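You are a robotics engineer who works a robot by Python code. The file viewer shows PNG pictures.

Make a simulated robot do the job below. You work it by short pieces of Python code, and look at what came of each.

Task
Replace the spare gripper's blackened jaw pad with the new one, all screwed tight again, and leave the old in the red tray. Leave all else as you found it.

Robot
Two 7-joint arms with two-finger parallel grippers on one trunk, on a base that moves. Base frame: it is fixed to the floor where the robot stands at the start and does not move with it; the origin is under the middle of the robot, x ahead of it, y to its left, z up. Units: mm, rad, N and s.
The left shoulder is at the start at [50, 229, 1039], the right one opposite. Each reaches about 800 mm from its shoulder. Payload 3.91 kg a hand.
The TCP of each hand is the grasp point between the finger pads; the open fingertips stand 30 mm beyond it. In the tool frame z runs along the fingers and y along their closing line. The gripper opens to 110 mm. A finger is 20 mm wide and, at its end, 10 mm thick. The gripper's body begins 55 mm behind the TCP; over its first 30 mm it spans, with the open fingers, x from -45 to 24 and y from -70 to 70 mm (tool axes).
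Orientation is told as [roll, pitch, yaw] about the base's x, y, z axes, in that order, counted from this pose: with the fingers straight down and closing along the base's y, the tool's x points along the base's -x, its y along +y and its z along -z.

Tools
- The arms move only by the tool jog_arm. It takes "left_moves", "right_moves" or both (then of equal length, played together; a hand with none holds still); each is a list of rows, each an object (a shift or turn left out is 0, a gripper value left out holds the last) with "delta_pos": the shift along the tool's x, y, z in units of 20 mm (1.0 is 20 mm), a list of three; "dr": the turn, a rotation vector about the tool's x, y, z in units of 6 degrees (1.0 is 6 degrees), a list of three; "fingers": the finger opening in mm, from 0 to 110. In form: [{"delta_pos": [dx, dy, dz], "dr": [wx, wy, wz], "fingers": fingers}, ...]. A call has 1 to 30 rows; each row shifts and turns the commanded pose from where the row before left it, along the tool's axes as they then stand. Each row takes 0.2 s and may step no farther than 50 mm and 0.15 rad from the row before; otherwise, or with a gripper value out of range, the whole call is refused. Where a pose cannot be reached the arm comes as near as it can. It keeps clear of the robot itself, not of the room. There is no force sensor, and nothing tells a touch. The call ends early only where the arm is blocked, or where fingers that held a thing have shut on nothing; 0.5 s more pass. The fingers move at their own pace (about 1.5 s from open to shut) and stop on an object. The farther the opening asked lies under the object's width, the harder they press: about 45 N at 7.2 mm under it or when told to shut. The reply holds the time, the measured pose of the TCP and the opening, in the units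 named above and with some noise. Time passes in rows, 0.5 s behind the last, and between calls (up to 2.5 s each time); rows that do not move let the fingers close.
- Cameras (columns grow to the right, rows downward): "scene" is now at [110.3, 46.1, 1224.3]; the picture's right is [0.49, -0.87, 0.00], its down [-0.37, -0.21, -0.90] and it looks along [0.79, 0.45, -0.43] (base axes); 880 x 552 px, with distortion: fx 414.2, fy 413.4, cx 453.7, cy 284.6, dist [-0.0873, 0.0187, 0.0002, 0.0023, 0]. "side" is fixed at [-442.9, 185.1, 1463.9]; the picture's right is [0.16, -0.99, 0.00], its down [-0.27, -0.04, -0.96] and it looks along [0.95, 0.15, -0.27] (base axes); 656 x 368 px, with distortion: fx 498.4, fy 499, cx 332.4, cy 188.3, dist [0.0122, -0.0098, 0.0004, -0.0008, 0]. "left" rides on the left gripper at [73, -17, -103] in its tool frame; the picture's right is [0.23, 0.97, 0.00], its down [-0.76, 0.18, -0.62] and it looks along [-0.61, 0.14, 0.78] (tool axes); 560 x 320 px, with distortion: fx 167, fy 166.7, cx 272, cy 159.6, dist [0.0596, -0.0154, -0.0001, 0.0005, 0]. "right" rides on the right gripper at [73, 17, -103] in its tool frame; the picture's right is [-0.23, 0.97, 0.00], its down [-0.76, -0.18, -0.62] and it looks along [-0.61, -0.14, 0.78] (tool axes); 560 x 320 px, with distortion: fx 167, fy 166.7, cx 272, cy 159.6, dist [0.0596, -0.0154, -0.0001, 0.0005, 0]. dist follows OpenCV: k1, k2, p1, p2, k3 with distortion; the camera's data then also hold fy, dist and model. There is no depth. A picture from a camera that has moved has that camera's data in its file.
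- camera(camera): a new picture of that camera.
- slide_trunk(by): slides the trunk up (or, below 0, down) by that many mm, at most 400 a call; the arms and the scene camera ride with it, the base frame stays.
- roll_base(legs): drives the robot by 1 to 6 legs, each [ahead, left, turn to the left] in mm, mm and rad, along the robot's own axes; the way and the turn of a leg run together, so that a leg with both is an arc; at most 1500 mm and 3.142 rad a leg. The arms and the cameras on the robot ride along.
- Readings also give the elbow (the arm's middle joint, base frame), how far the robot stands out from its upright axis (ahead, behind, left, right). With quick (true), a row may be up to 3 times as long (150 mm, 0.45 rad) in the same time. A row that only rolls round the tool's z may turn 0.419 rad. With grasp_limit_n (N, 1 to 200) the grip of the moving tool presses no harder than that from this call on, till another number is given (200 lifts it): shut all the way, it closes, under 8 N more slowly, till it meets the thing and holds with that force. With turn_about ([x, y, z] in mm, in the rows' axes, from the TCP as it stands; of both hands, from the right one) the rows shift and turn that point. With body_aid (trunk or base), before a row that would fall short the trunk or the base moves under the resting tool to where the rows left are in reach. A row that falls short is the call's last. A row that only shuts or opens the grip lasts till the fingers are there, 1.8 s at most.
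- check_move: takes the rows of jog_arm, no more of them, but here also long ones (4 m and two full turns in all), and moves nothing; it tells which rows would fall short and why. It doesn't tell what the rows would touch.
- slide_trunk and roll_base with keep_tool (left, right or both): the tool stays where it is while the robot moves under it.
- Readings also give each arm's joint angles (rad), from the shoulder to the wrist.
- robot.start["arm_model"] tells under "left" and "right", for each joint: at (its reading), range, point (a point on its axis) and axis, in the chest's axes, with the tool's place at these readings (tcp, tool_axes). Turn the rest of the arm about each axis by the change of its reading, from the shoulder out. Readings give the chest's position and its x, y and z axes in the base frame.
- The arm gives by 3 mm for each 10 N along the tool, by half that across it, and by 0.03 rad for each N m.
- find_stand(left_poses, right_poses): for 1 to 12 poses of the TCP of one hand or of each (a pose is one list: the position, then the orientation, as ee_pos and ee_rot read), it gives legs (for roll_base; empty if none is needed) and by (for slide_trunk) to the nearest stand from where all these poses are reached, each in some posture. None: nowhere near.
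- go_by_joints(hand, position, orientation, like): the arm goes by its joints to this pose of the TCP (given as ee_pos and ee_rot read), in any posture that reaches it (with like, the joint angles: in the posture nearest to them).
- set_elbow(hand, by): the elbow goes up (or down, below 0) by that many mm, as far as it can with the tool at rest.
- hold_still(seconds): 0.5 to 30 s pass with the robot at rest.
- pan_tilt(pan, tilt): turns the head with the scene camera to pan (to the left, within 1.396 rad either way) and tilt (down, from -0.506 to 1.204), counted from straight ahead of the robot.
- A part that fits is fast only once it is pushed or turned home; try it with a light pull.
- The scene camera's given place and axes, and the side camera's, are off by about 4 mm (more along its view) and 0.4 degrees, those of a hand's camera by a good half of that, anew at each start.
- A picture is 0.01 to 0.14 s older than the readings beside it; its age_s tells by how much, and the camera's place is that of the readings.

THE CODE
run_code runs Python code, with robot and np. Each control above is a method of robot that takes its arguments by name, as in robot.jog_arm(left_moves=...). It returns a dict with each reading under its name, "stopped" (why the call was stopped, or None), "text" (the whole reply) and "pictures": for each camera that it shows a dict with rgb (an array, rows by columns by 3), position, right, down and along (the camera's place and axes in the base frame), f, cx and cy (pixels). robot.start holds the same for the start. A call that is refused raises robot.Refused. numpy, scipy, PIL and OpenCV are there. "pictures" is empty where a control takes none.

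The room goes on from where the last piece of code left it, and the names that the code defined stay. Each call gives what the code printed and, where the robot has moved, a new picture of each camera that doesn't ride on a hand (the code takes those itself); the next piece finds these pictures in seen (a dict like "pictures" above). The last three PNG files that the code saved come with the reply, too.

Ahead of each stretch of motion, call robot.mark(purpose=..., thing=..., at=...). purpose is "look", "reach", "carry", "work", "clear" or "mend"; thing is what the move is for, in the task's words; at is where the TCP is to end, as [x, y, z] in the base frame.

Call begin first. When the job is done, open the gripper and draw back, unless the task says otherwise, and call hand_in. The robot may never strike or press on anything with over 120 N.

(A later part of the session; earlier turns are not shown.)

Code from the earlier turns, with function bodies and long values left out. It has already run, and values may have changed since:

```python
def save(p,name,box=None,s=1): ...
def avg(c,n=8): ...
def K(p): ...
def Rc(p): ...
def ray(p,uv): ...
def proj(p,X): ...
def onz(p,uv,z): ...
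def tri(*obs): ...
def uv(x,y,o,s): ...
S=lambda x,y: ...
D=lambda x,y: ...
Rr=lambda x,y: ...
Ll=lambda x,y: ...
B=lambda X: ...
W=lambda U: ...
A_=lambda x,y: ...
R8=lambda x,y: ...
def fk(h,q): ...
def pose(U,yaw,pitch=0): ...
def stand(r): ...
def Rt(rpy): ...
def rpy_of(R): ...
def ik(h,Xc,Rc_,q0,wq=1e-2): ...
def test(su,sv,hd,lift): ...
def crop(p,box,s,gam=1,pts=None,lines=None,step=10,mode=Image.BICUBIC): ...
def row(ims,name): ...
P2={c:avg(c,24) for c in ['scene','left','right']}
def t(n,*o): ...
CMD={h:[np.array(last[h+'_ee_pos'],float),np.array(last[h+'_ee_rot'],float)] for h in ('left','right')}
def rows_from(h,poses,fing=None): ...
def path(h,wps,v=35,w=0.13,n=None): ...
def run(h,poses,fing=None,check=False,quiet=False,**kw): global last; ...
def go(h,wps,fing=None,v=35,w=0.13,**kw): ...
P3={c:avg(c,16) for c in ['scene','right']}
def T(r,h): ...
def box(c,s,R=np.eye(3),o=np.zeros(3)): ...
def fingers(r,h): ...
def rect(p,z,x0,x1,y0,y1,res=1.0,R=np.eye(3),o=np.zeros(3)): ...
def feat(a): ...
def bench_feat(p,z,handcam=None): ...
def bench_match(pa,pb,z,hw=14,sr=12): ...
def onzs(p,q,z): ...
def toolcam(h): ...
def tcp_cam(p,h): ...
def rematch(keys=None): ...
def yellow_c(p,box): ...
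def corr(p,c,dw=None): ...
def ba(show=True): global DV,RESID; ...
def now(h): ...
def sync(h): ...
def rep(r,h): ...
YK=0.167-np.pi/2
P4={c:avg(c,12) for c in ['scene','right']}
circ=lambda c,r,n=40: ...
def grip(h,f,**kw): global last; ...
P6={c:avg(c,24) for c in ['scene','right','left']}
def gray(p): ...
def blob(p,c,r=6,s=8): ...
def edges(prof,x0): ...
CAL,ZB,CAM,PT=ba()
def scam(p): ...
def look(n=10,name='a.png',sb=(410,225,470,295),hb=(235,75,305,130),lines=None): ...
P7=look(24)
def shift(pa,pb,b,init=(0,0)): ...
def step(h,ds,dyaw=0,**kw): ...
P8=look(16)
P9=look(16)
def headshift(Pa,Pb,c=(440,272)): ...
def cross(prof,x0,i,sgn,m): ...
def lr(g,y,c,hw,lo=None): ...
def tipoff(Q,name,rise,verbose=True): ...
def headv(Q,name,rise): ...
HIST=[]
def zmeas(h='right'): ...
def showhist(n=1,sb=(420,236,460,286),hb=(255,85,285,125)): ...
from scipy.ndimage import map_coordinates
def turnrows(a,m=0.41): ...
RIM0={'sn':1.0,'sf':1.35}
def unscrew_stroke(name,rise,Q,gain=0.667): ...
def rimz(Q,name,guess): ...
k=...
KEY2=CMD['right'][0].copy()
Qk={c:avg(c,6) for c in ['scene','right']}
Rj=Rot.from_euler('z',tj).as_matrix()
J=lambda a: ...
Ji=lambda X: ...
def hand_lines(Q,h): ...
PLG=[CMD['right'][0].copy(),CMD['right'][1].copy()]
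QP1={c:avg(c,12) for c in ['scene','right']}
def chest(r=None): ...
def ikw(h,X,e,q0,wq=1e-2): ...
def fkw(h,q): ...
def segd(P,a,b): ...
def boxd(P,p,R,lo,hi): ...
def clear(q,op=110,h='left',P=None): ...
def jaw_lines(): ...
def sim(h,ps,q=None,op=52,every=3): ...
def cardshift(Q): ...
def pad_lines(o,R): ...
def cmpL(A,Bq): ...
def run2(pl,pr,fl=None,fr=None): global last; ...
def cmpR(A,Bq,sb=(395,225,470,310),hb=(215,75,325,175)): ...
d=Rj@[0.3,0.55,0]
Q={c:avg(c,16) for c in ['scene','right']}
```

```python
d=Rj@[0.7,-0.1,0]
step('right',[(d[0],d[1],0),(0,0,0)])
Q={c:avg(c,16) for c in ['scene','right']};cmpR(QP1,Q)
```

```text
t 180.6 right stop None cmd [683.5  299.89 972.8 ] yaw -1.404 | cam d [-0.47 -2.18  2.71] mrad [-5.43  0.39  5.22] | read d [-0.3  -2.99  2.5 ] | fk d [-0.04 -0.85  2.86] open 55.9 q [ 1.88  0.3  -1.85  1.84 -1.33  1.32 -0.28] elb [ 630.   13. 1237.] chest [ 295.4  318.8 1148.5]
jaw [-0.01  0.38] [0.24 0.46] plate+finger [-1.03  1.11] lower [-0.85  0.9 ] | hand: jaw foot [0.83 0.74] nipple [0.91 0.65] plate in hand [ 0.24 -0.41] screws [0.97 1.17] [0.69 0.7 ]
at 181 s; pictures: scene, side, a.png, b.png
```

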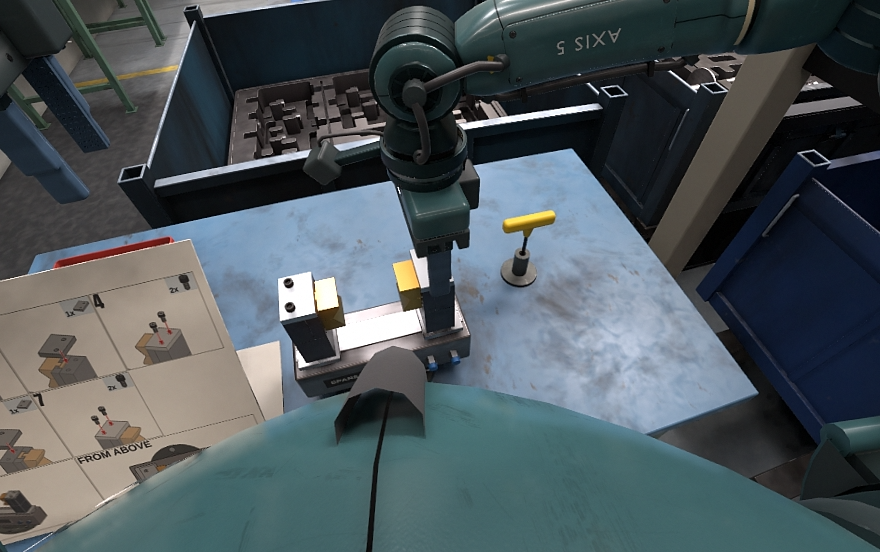

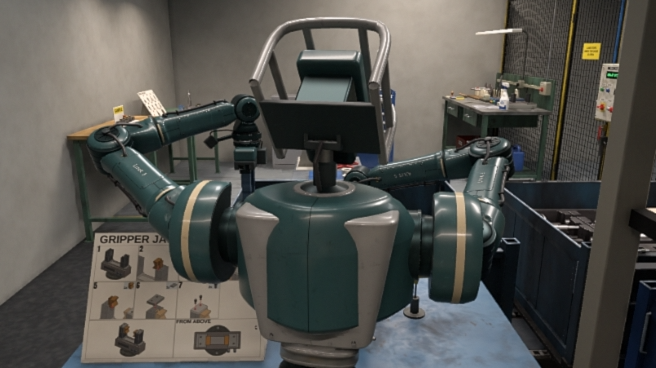

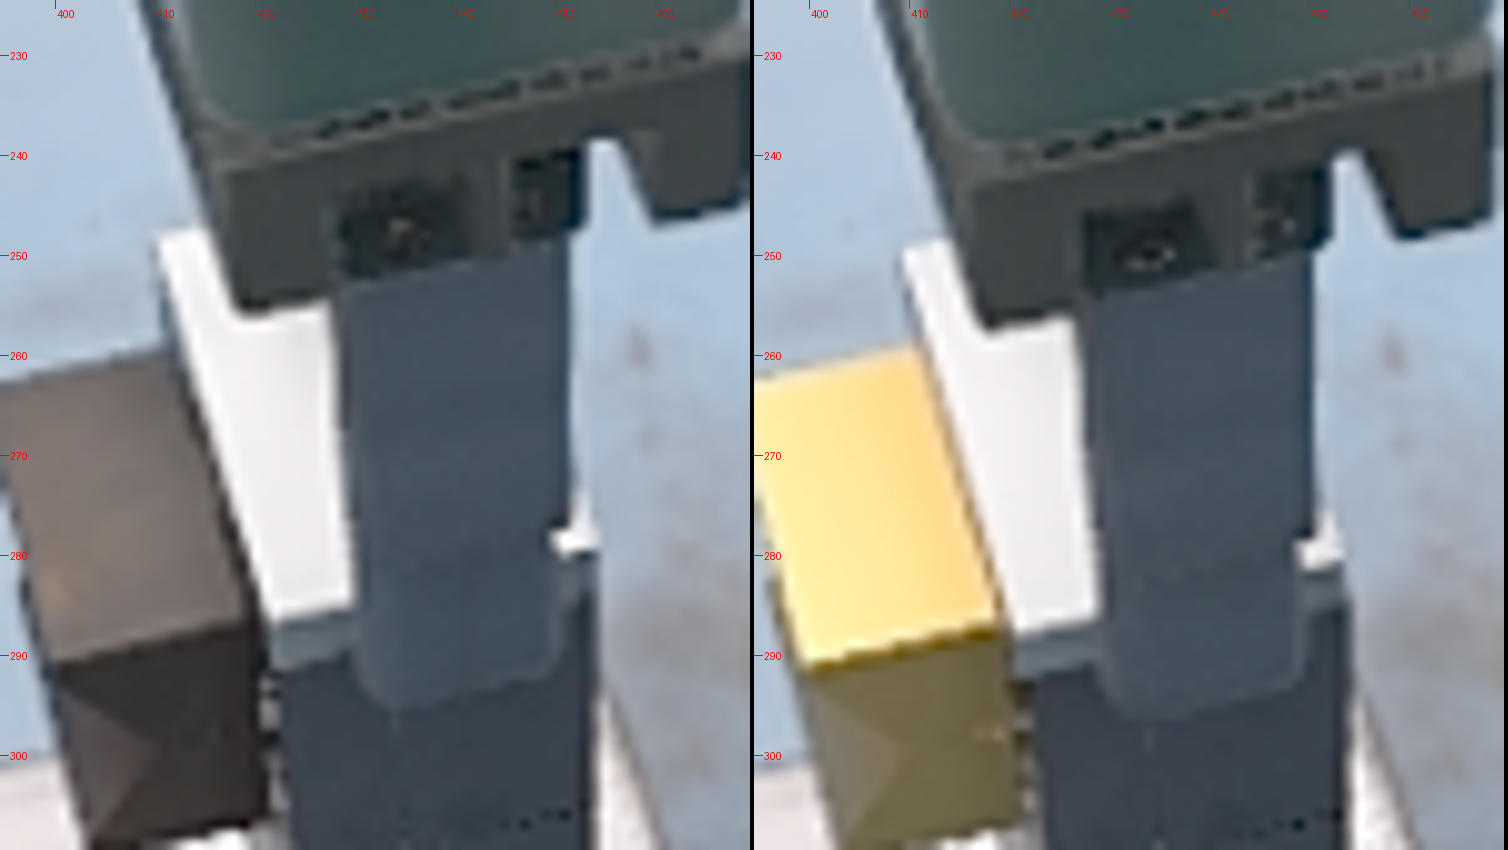

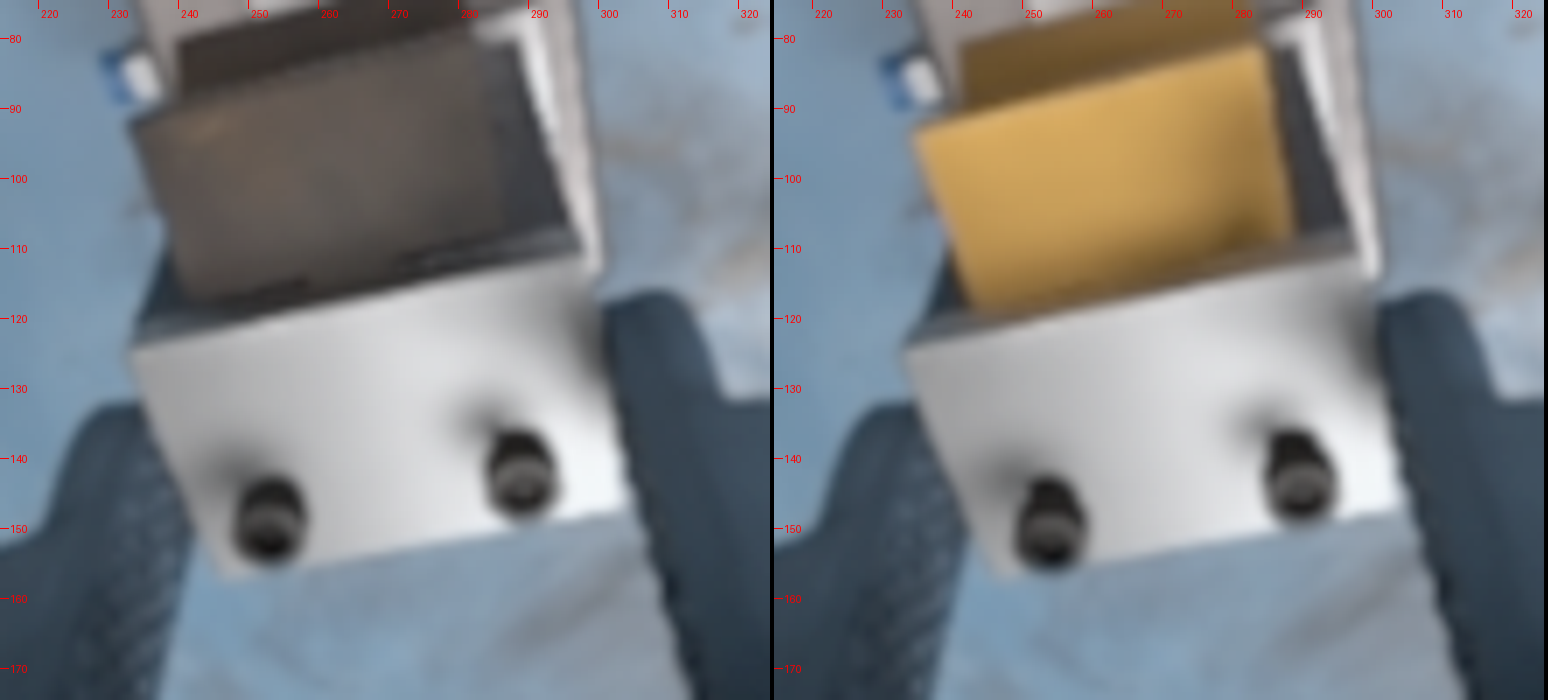

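```python
d=Rj@[-0.1,-1.35,0]
step('right',[(d[0],d[1],0)],quiet=True)
last=robot.hold_still(seconds=1.6);rep(last,'right')
Q={c:avg(c,16) for c in ['scene','right']};cmpR(QP1,Q)
```

```text
t 182.8 right stop None cmd [683.63 298.54 972.8 ] yaw -1.404 | cam d [ 0.52 -2.55  1.9 ] mrad [-2.67  0.13  5.16] | read d [ 0.27 -2.74  3.8 ] | fk d [ 0.39 -1.6   2.44] open 55.9 q [ 1.88  0.31 -1.85  1.85 -1.33  1.32 -0.29] elb [ 626.   10. 1236.] chest [ 295.4  318.9 1148.5]
jaw [0.02 0.42] [0.26 0.48] plate+finger [0.63 0.74] lower [0.51 0.51] | hand: jaw foot [ 0.6  -0.55] nipple [ 0.42 -0.27] plate in hand [ 0.11 -0.33] screws [ 0.26 -0.3 ] [ 0.25 -0.82]
at 183 s; pictures: scene, side, a.png, b.png
```

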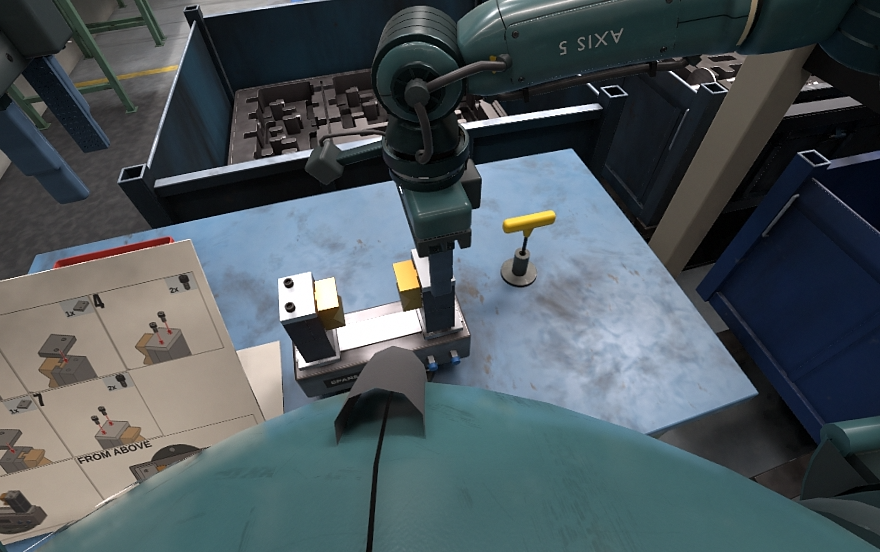

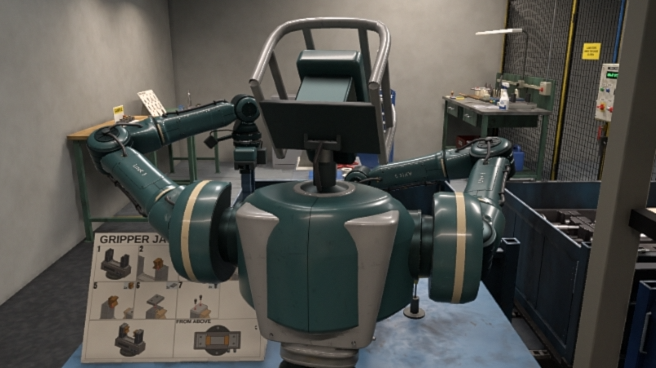

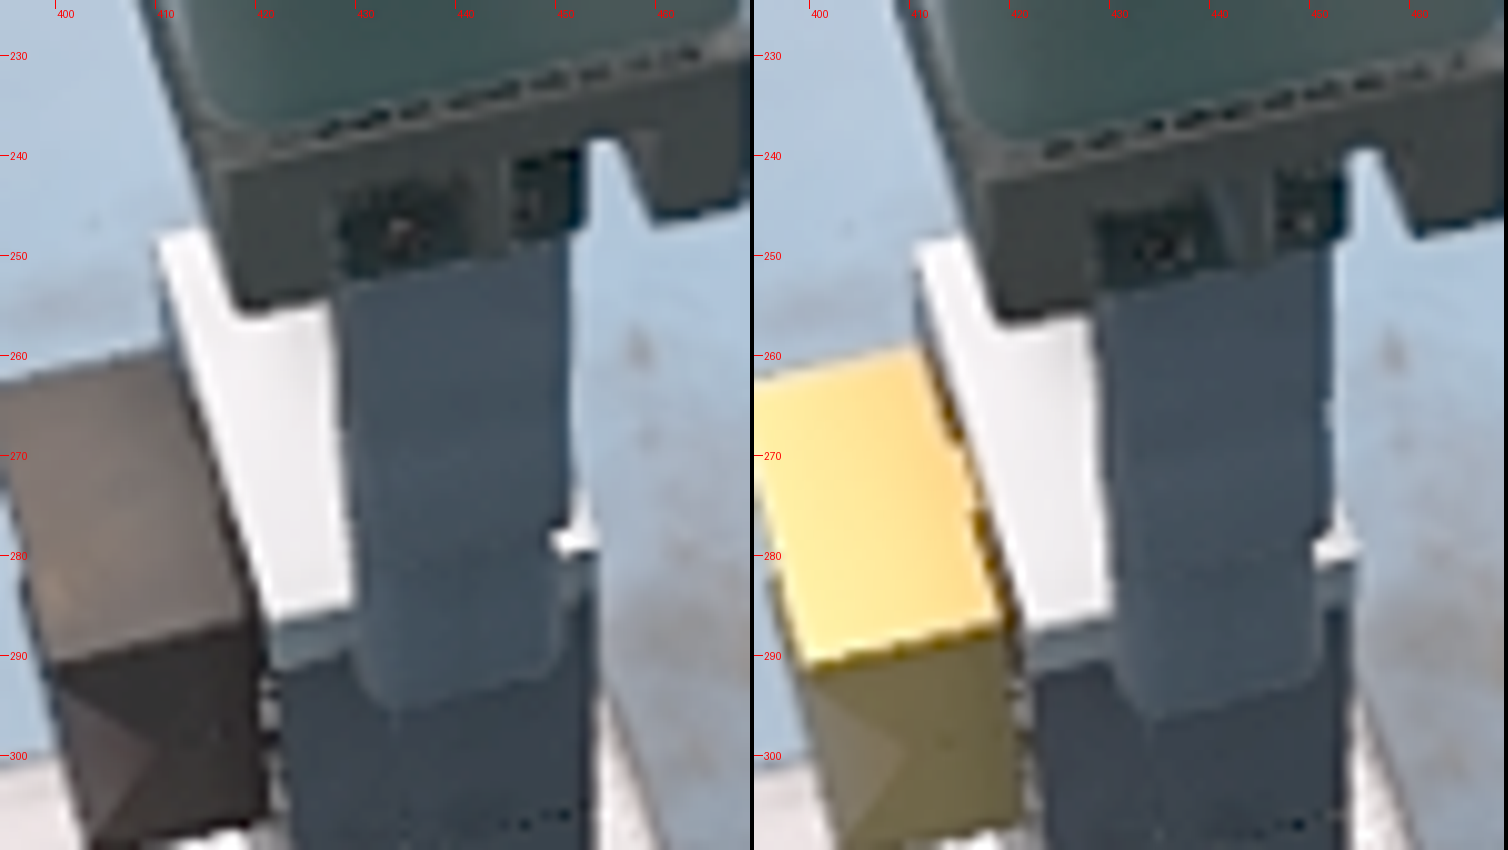

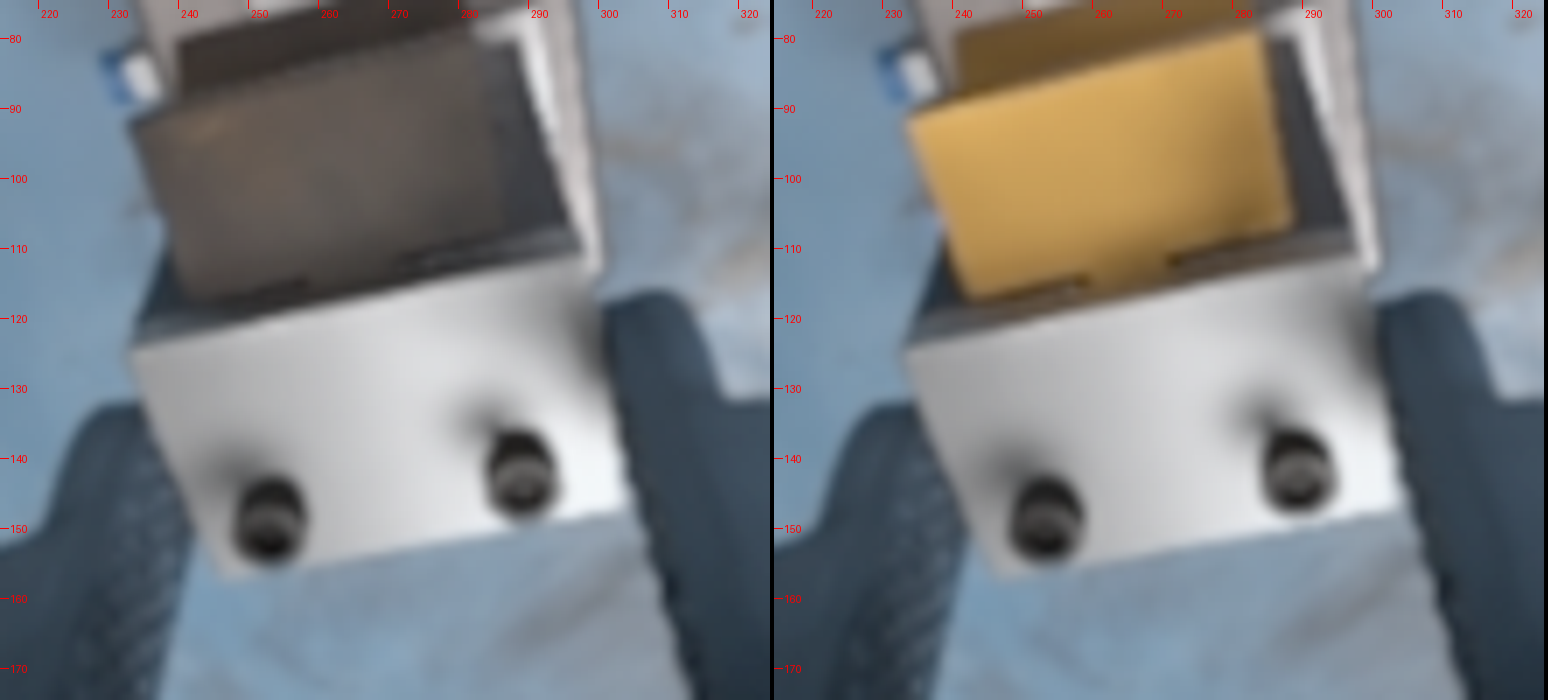

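```python
d=Rj@[0.5,0.35,0]
step('right',[(d[0],d[1],0)],quiet=True)
last=robot.hold_still(seconds=1.2);rep(last,'right')
Q={c:avg(c,16) for c in ['scene','right']};cmpR(QP1,Q)
```

```text
t 184.4 right stop None cmd [684.06 298.97 972.8 ] yaw -1.404 | cam d [-0.11 -1.57  2.74] mrad [-4.49 -0.1   6.27] | read d [-0.46 -0.97  4.3 ] | fk d [-0.22 -0.67  2.99] open 55.9 q [ 1.88  0.31 -1.85  1.84 -1.33  1.33 -0.28] elb [ 633.   11. 1235.] chest [ 295.4  318.8 1148.5]
jaw [0.03 0.38] [0.28 0.46] plate+finger [-0.52  0.77] lower [-0.45  0.55] | hand: jaw foot [0.44 0.41] nipple [0.41 0.35] plate in hand [ 0.11 -0.16] screws [0.4  0.61] [0.2  0.27]
at 184 s; pictures: scene, side, a.png, b.png
```

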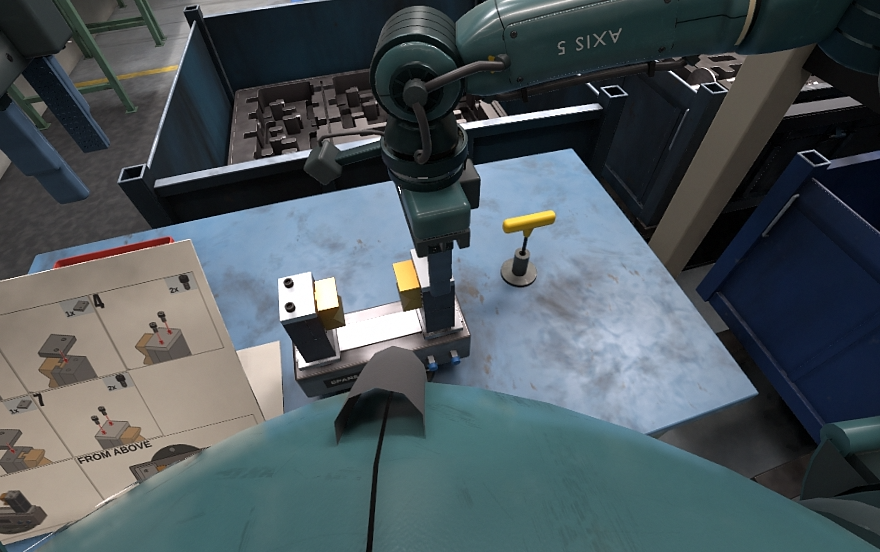

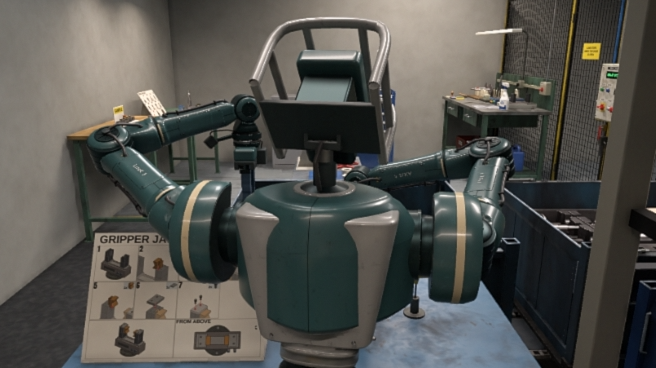

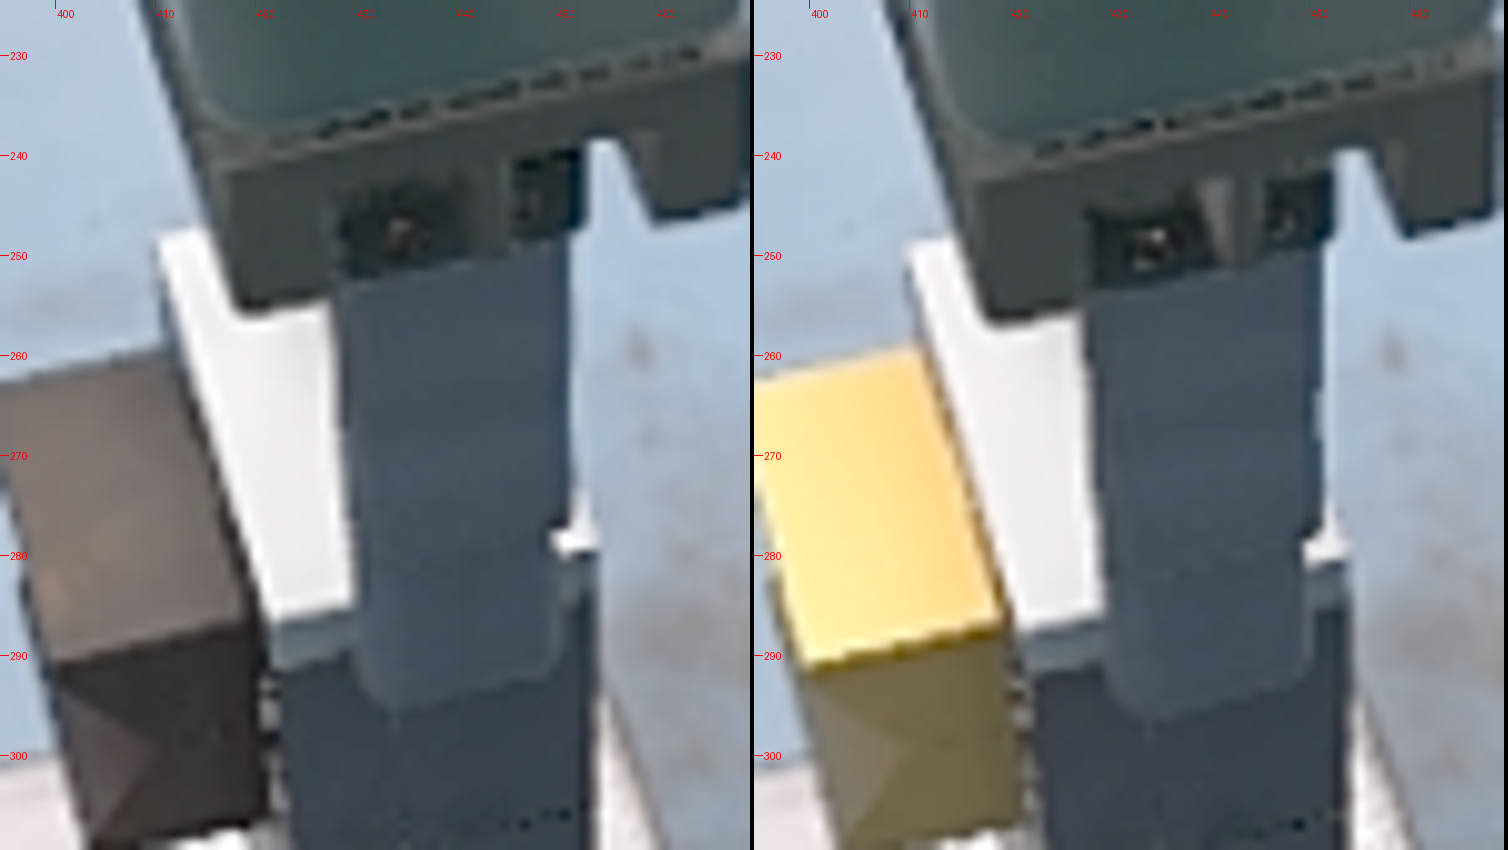

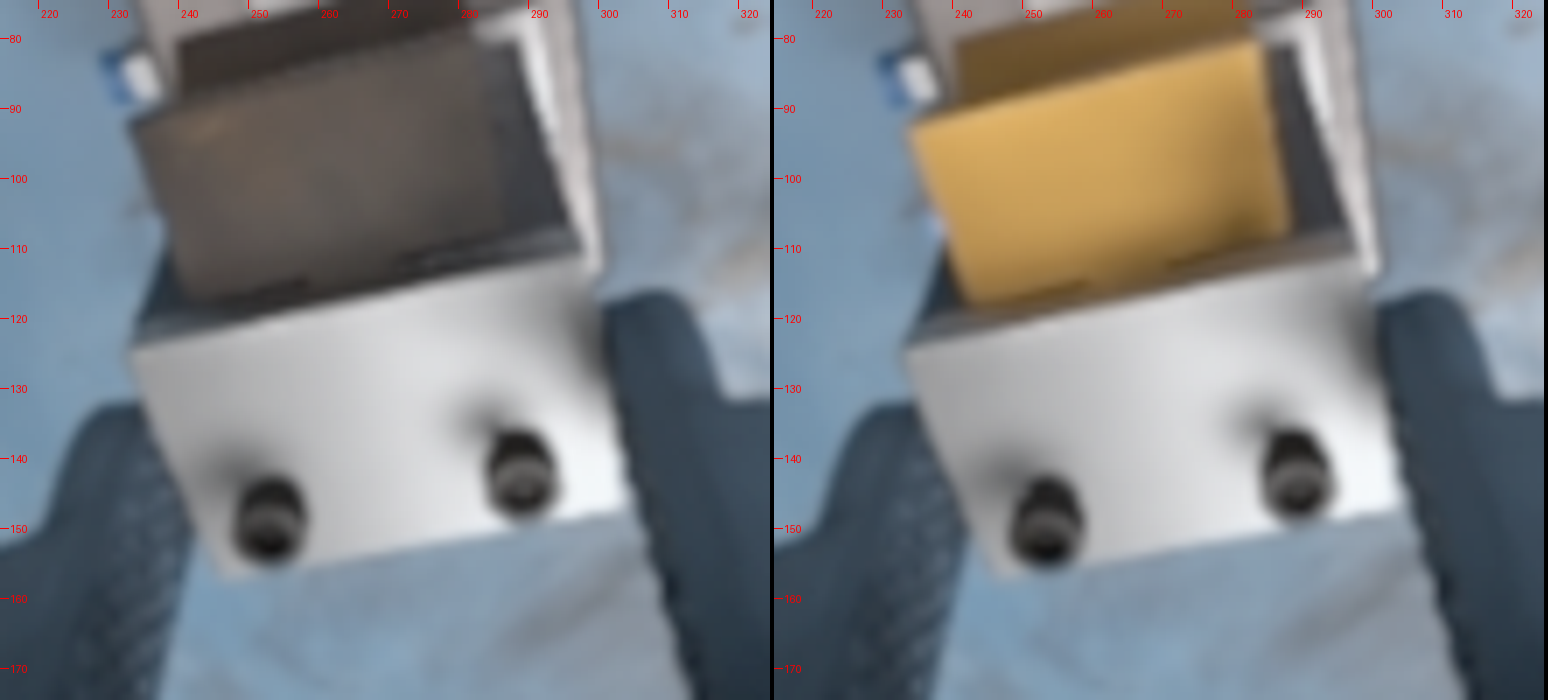

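```python
robot.mark(purpose='clear',thing='cap plate',at=(PLG[0]+[0,0,40]).tolist())
grip('right',70,grasp_limit_n=200)
robot.mark(purpose='reach',thing='hex key',at=KEY2.tolist())
p=CMD['right'][0].copy()
KEY3=KEY2+[0,0.6,0]
ps=path('right',[(p+[0,0,30],None),(p+[20,-25,48],None),(KEY3+[-12,12,110],[0,0,YK]),(KEY3+[0,0,55],None),(KEY3,None)],v=32)
run('right',ps,[70]*5+[34]*(len(ps)-5))
last=robot.hold_still(seconds=0.5)
Q={c:avg(c,16) for c in ['scene','right']};QK=Q
row([crop(q['scene'],(385,235,465,320),10,0.6) for q in(P2,Q)],'a.png')
row([crop(q['scene'],(490,195,560,295),6,0.7) for q in(P4,Q)]+[crop(q['right'],(230,65,305,190),5,0.7) for q in(P4,Q)],'b.png')
hs=shift(P4['scene'],Q['scene'],(498,258,540,290))
print('holder',hs,'handle',shift(P4['scene'],Q['scene'],(497,214,512,236))-hs,'hand',shift(P4['scene'],Q['scene'],(540,185,580,212))-hs,'| hand cam holder',shift(P4['right'],Q['right'],(243,72,298,101)),'handle',shift(P4['right'],Q['right'],(236,101,272,127)))
ref=shift(P2['scene'],Q['scene'],(415,305,470,345));print('plate',shift(P2['scene'],Q['scene'],(444,262,460,283))-ref,shift(P2['scene'],Q['scene'],(404,242,422,254))-ref, rimz(Q,'sn',5.2)-RIM0['sn'],rimz(Q,'sf',5.6)-RIM0['sf'])
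```

```text
t 185.0 right stop None cmd [684.06 298.97 972.8 ] yaw -1.404 | cam d [ 0.07 -1.22  2.08] mrad [-5.05 -0.93  4.84] | read d [-0.76 -2.27  2.6 ] | fk d [ 0.01 -0.95  1.72] open 69.7 q [ 1.88  0.31 -1.85  1.84 -1.33  1.32 -0.28] elb [ 631.    6. 1236.] chest [ 295.4  318.9 1148.5]
t 188.1 right stop None cmd [811.8 152.2 866. ] yaw -1.404 | cam d [ 1.9  -2.83  1.51] mrad [-2.88 -0.97  5.76] | read d [ 0.8 -1.7  3.1] | fk d [ 1.78 -1.65  2.07] open 33.7 q [ 1.64  0.53 -1.97  1.45 -1.47  1.22 -0.86] elb [ 620.  -59. 1160.] chest [ 295.4  318.8 1148.3]
holder [ 0.  -0.1] handle [ 0.42 -0.14] hand [-0.5  -0.54] | hand cam holder [-1.1  -0.27] handle [-1.57  1.16]
plate [-0.29 -0.26] [-0.58  0.08] 3.1614899890877206 3.181335132232901
at 189 s; pictures: scene, side, a.png, b.png
```

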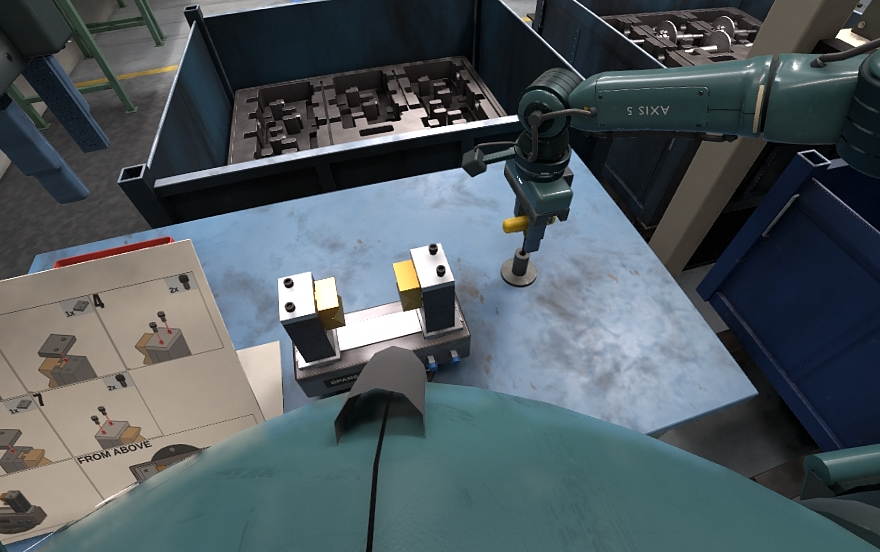

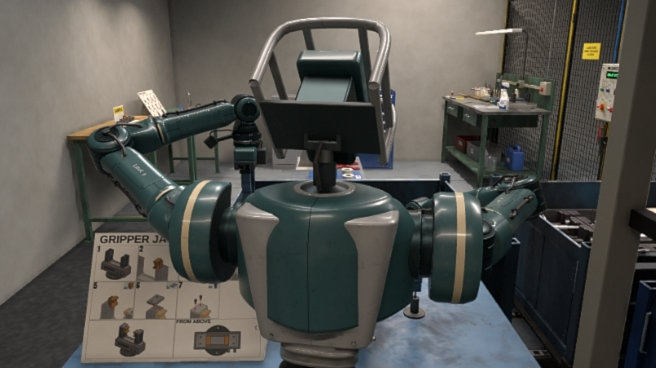

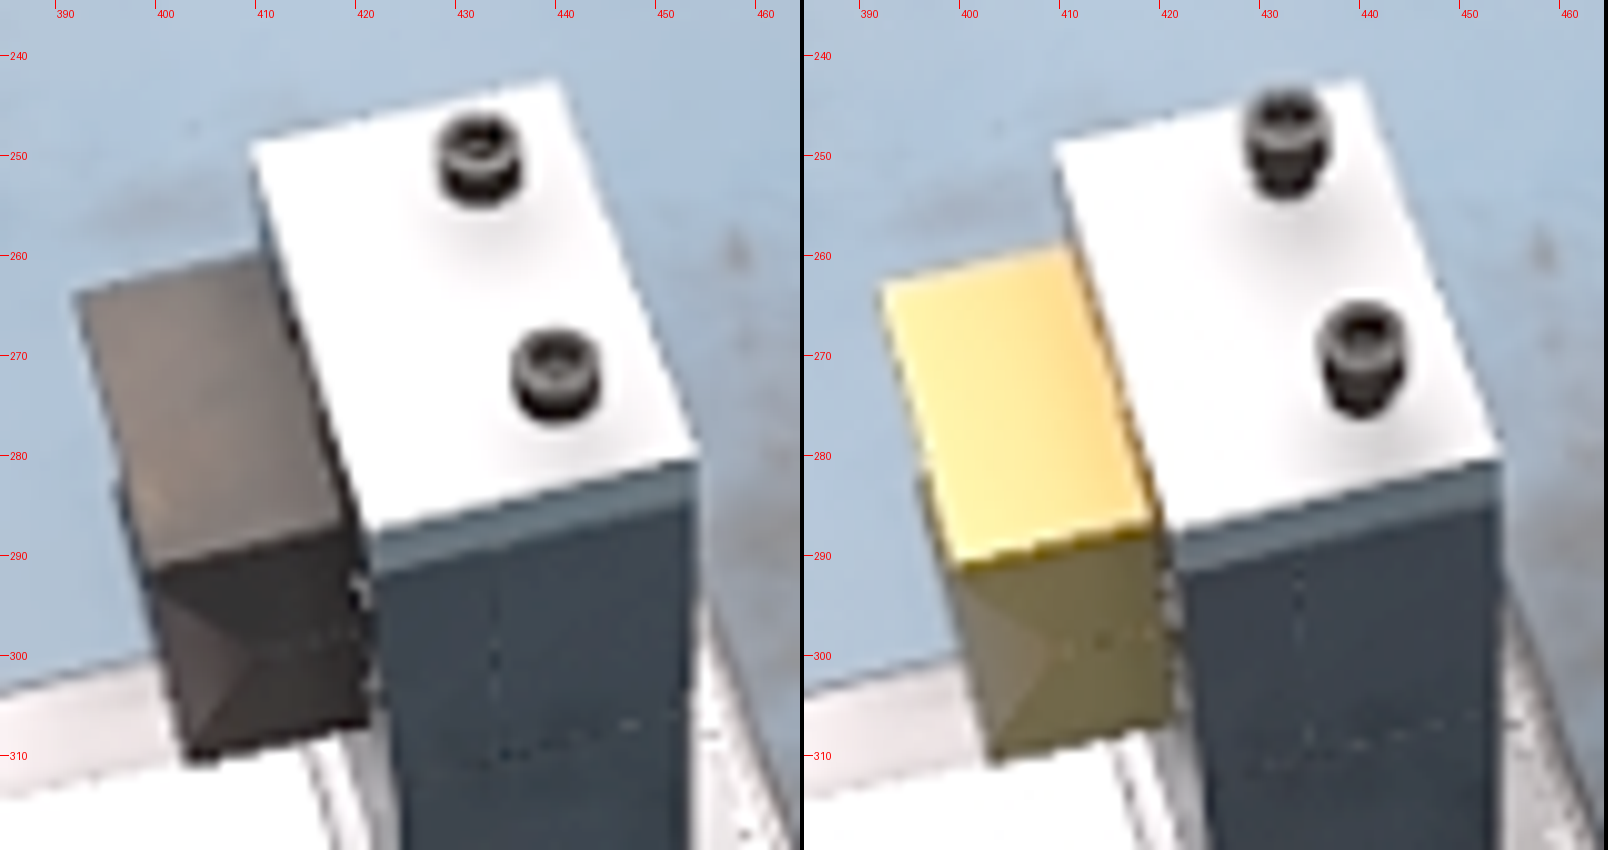

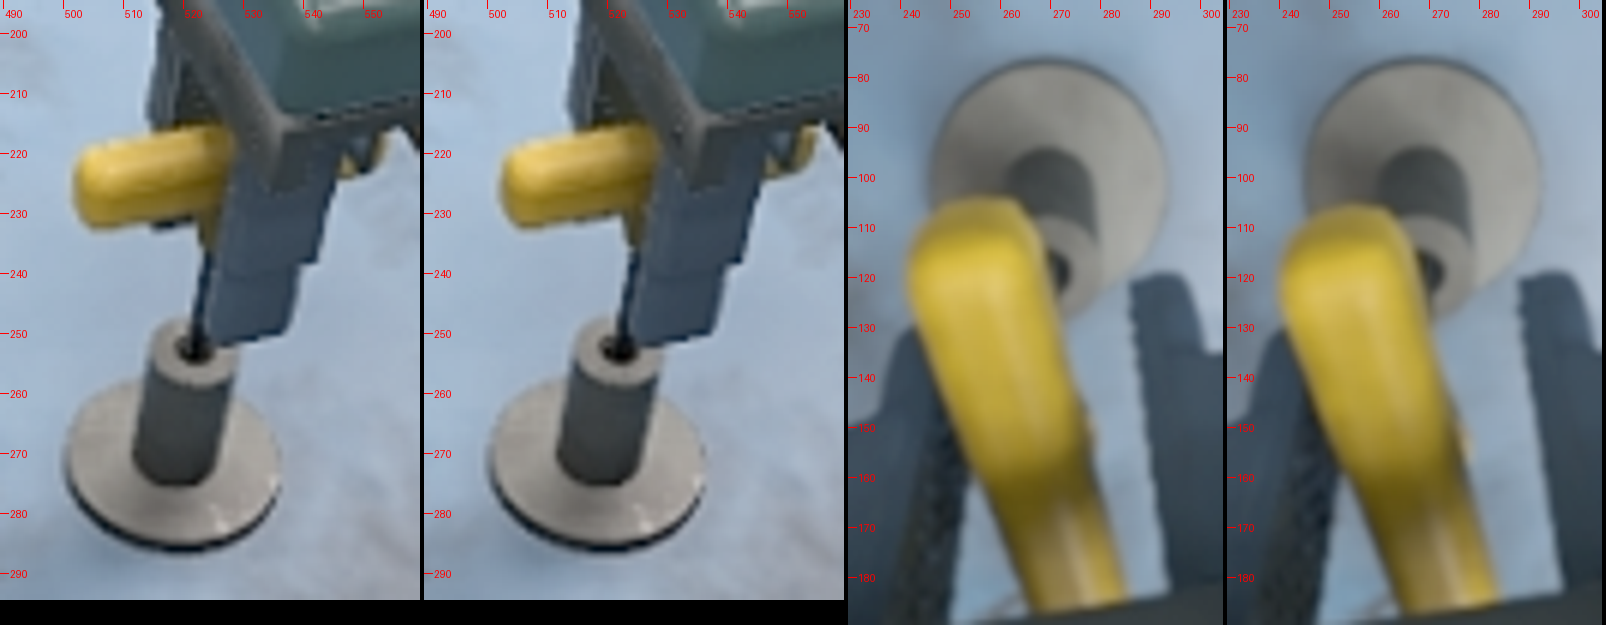

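```python
step('right',[(-0.9,-0.6,0)],fing=24,quiet=True)
grip('right',0)
KEY3=CMD['right'][0].copy()
Y0=1.1
tg=np.array([668.7,290.6,1066.5])
robot.mark(purpose='carry',thing='hex key to the near screw',at=tg.tolist())
ps=path('right',[(KEY3+[0,0,55],None),(KEY3+[0,0,75],None),([785,175,1045],[0,0,-0.55]),([715,245,1095],[0,0,0.5]),(tg+[0,0,16],[0,0,Y0]),(tg,None)],v=35,w=0.135);print(len(ps))
run('right',ps)
Q=look(16)
print(tipoff(Q,'sn',4))
REFB=(415,305,470,345)
def _rimz(Q,name,guess):
    s=scam(P6['scene']);pl=shift(P6['scene'],Q['scene'],REFB);g=gray(Q['scene'])
    zs=np.arange(-12,16,0.1);pr=np.zeros(len(zs))
    for a in np.radians(np.arange(-40,41,10)):
        q=proj(s,PT[name]+np.c_[np.full(len(zs),-3.6*np.cos(a)),np.full(len(zs),3.6*np.sin(a)),zs+2.5])+pl
        pr+=map_coordinates(g,[q[:,1],q[:,0]],order=3)/9
    d=np.gradient(pr);w=np.abs(zs-(guess-1.5))<2.2
    dd=np.clip(d*w,0,None)**2; return float((dd*zs).sum()/dd.sum())+1.5
for n in RIM0: v_=[rimz(q,n,1.2) for q in (P2,P3,P4,P6,P7,P8,P9)];RIM0[n]=np.mean(v_);print(n,np.array(v_))
rz=lambda Q,n,g:round(float(rimz(Q,n,g+RIM0[n])-RIM0[n]),2)
print([(rz(q,'sn',4),rz(q,'sf',4)) for q in (Qk,QK,Q)])
```

```text
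t 189.9 right stop None cmd [810.9 151.6 866. ] yaw -1.404 | cam d [ 2.57 -2.5   1.58] mrad [-2.47 -1.12  7.75] | read d [ 2.6 -2.   1.5] | fk d [ 1.86 -0.84  1.93] open 16.1 q [ 1.64  0.53 -1.97  1.46 -1.47  1.22 -0.86] elb [ 618.  -55. 1161.] chest [ 295.4  318.8 1148.3]
29
t 196.2 right stop None cmd [ 668.7  290.6 1066.5] yaw 1.100 | cam d [ 1.93 -1.11  1.47] mrad [-4.59 -2.71  0.29] | read d [-0.3 -1.1  1.4] | fk d [ 1.41 -0.34  1.48] open 16.0 q [ 1.87  0.36 -1.54  1.85 -1.26  1.63 -2.76] elb [ 625.   -7. 1237.] chest [ 295.4  318.9 1148.2]
scene head [436.12 444.89] shaft [437.45 442.57] | hand head [267.57 274.6 ] shaft 269.56 | off [ 2.42 -0.12]
[ 2.42 -0.12]
sn [0.93 0.9  1.06 1.07 1.01 1.01 0.97]
sf [1.34 1.19 1.28 1.48 1.41 1.43 1.38]
[(4.23, 4.42), (3.71, 3.75), (3.79, 3.8)]
at 196 s; pictures: scene, side, a.png
```

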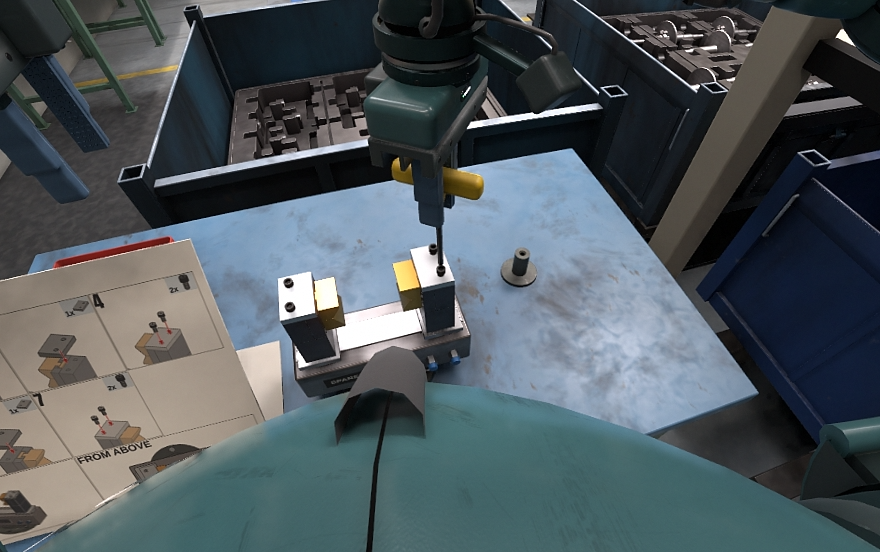

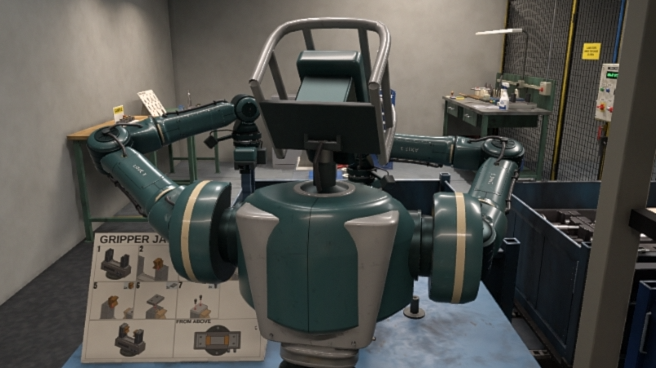

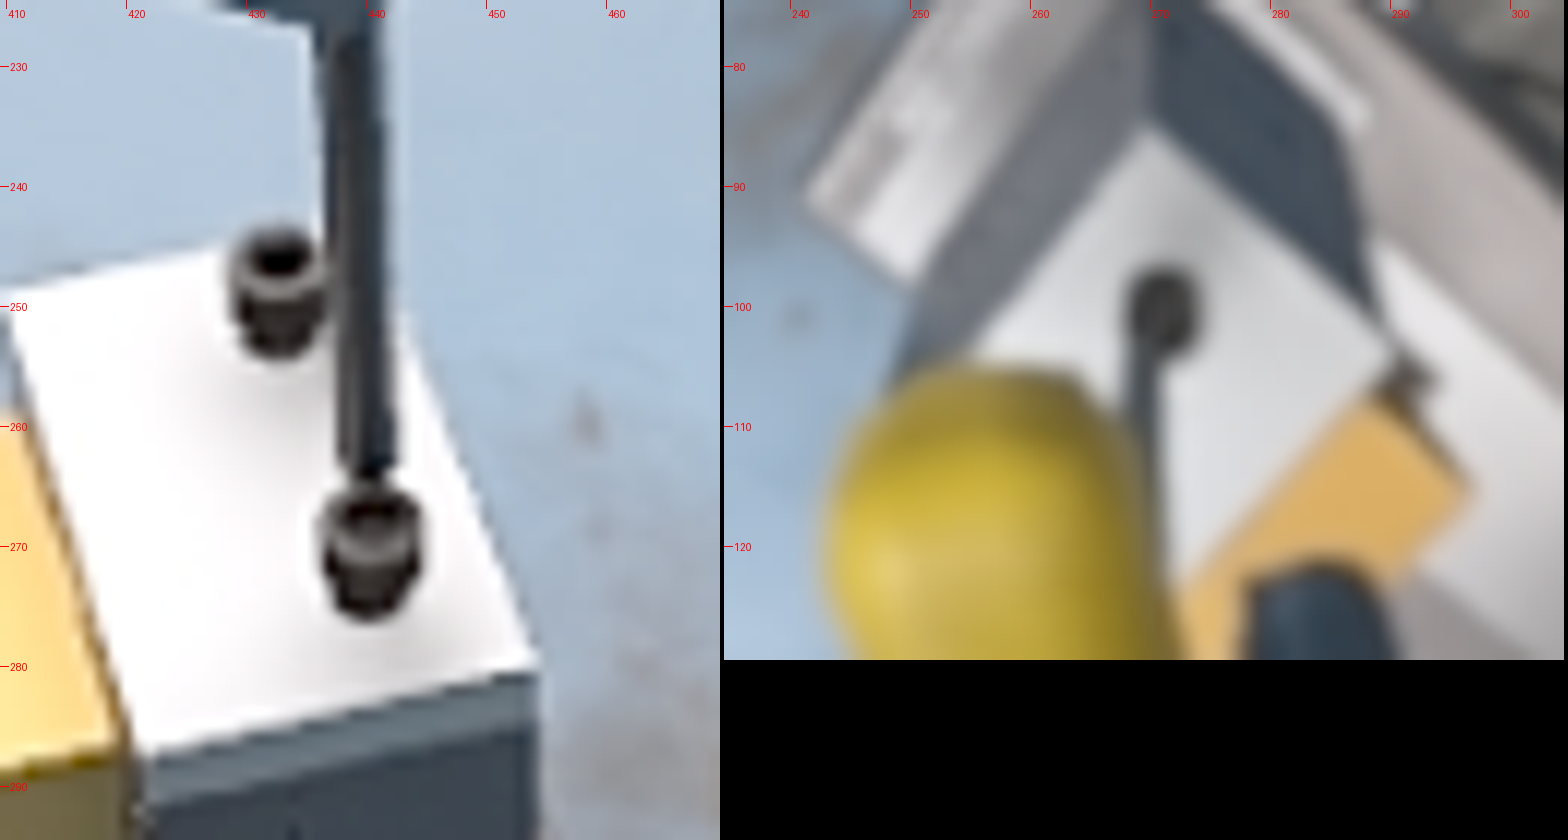

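```python
robot.mark(purpose='work',thing='near screw, screwing in with the hex key',at=[667,290.7,1055])
step('right',[(-2.0,0.1,-0.5),(0,0,-0.5)],quiet=True)
Q={c:avg(c,10) for c in ['scene','right']}
def yawlag():
    r=last;e=now('right')[1][2];ch=np.array(r['chest axes']).T;Rf=ch@fk('right',r['right_joint angles'])[1]
    w=lambda a:(a-CMD['right'][1][2]+np.pi)%(2*np.pi)-np.pi
    return 1000*np.array([w(e),w(r['right_ee_rot'][2]),w(rpy_of(Rf)[2])])
def enter_rows(name,rise,Q):
    off=tipoff(Q,name,rise); assert np.linalg.norm(off)<3.0
    dz=1052.2+rise-CMD['right'][0][2]
    return [(-off[0]*.75,-off[1]*.75,dz*0.1),(0,0,dz*0.15),(0,0,dz*0.2),(0,0,dz*0.3),(0,0,dz*0.25)]
def screw_stroke(name,rise,Q,gain=0.833):
    step('right',enter_rows(name,rise,Q)+turnrows(-5.236),quiet=True)
    zi=zmeas();Qa={c:avg(c,8) for c in ['scene','right']};op=last['right_opening'];yl=yawlag()
    step('right',[(0,0,5),(0,0,5.3-gain)]+turnrows(5.236),quiet=True)
    Qb={c:avg(c,10) for c in ['scene','right']};HIST.append((name,Qa,Qb))
    m=[rz(q,name,rise-gain) for q in(Qa,Qb)]
    print('t',last['time_s'],'cmd',CMD['right'][0],'z in',round(zi,2),'z out-cmd',round(zmeas()-CMD['right'][0][2],2),'open',op,'yawlag',yl,'rise',m,'chest',last['chest position'])
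    return Qb,np.mean(m)
Q,m=screw_stroke('sn',3.85,Q);showhist(1)
```

```text
scene head [436.16 444.88] shaft [438.4  443.56] | hand head [266.61 273.68] shaft 269.58 | off [ 0.18 -0.9 ]
t 205.2 cmd [ 666.57  291.38 1065.52] z in 1060.66 z out-cmd 3.09 open 15.7 yawlag [-2.45 -3.19 -4.61] rise [3.03, 2.88] chest [295.3, 318.4, 1149.5]
at 205 s; pictures: scene, side, a.png, b.png
```

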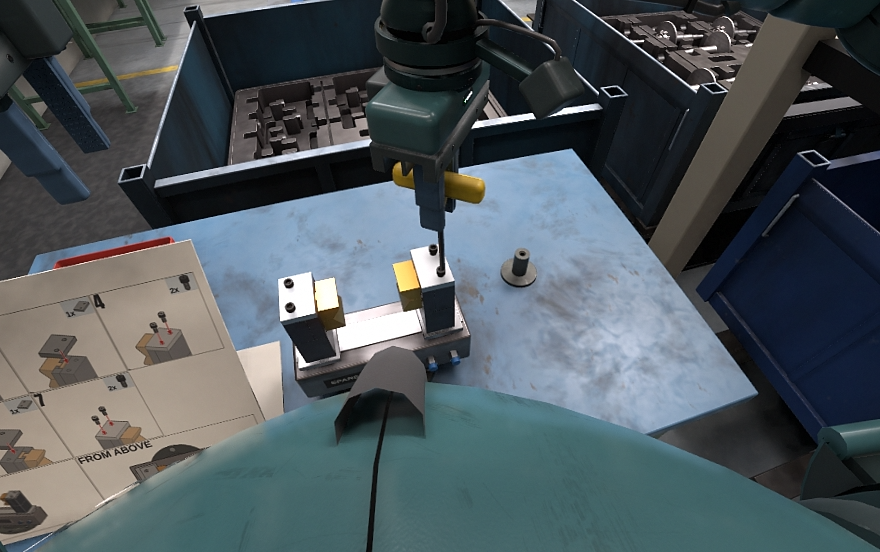

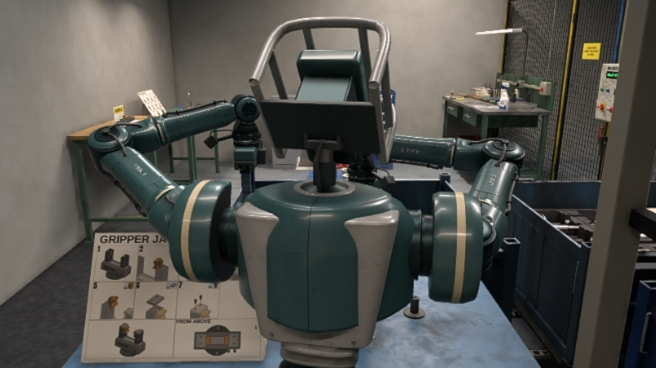

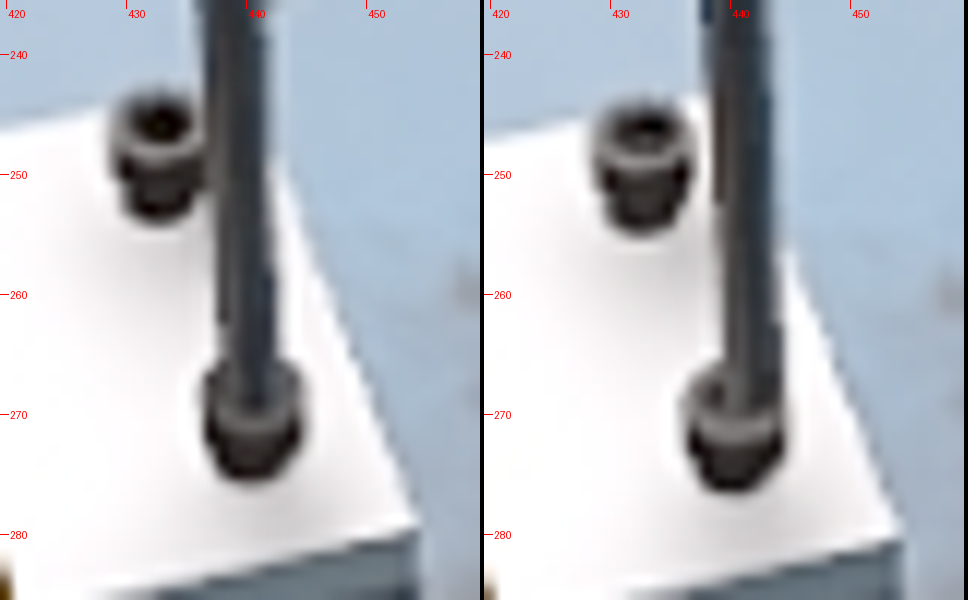

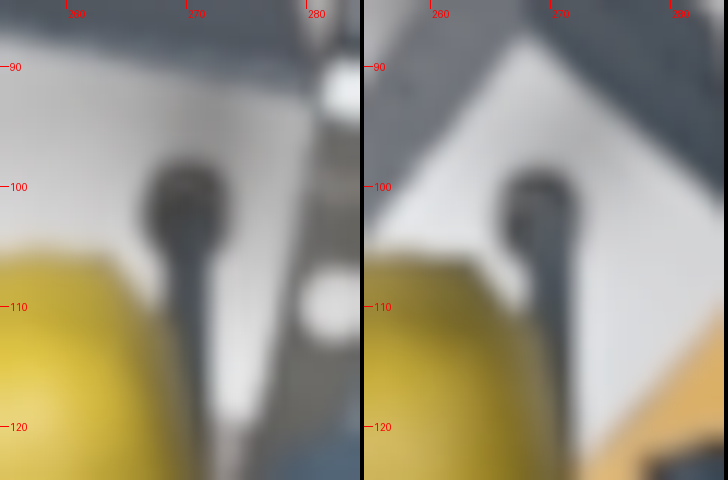

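```python
rise=2.98
for k in range(3):
    if rise<1.1: break
    Q,m=screw_stroke('sn',rise,Q); rise-=0.833
    if abs(m-rise)>0.4: break
print(rise,m);showhist(k+1)
```

```text
scene head [436.14 444.87] shaft [439.27 444.32] | hand head [265.54 272.61] shaft 270.45 | off [-3.51 -1.42]
Traceback (most recent call last):
  File "code72", line 5, in <module>
    Q,m=screw_stroke('sn',rise,Q); rise-=0.833
        ~~~~~~~~~~~~^^^^^^^^^^^^^
  File "code71", line 14, in screw_stroke
    step('right',enter_rows(name,rise,Q)+turnrows(-5.236),quiet=True)
                 ~~~~~~~~~~^^^^^^^^^^^^^
  File "code71", line 10, in enter_rows
    off=tipoff(Q,name,rise); assert np.linalg.norm(off)<3.0
                                    ^^^^^^^^^^^^^^^^^^^^^^^
AssertionError
at 205 s; pictures: none, as the robot has not moved
```

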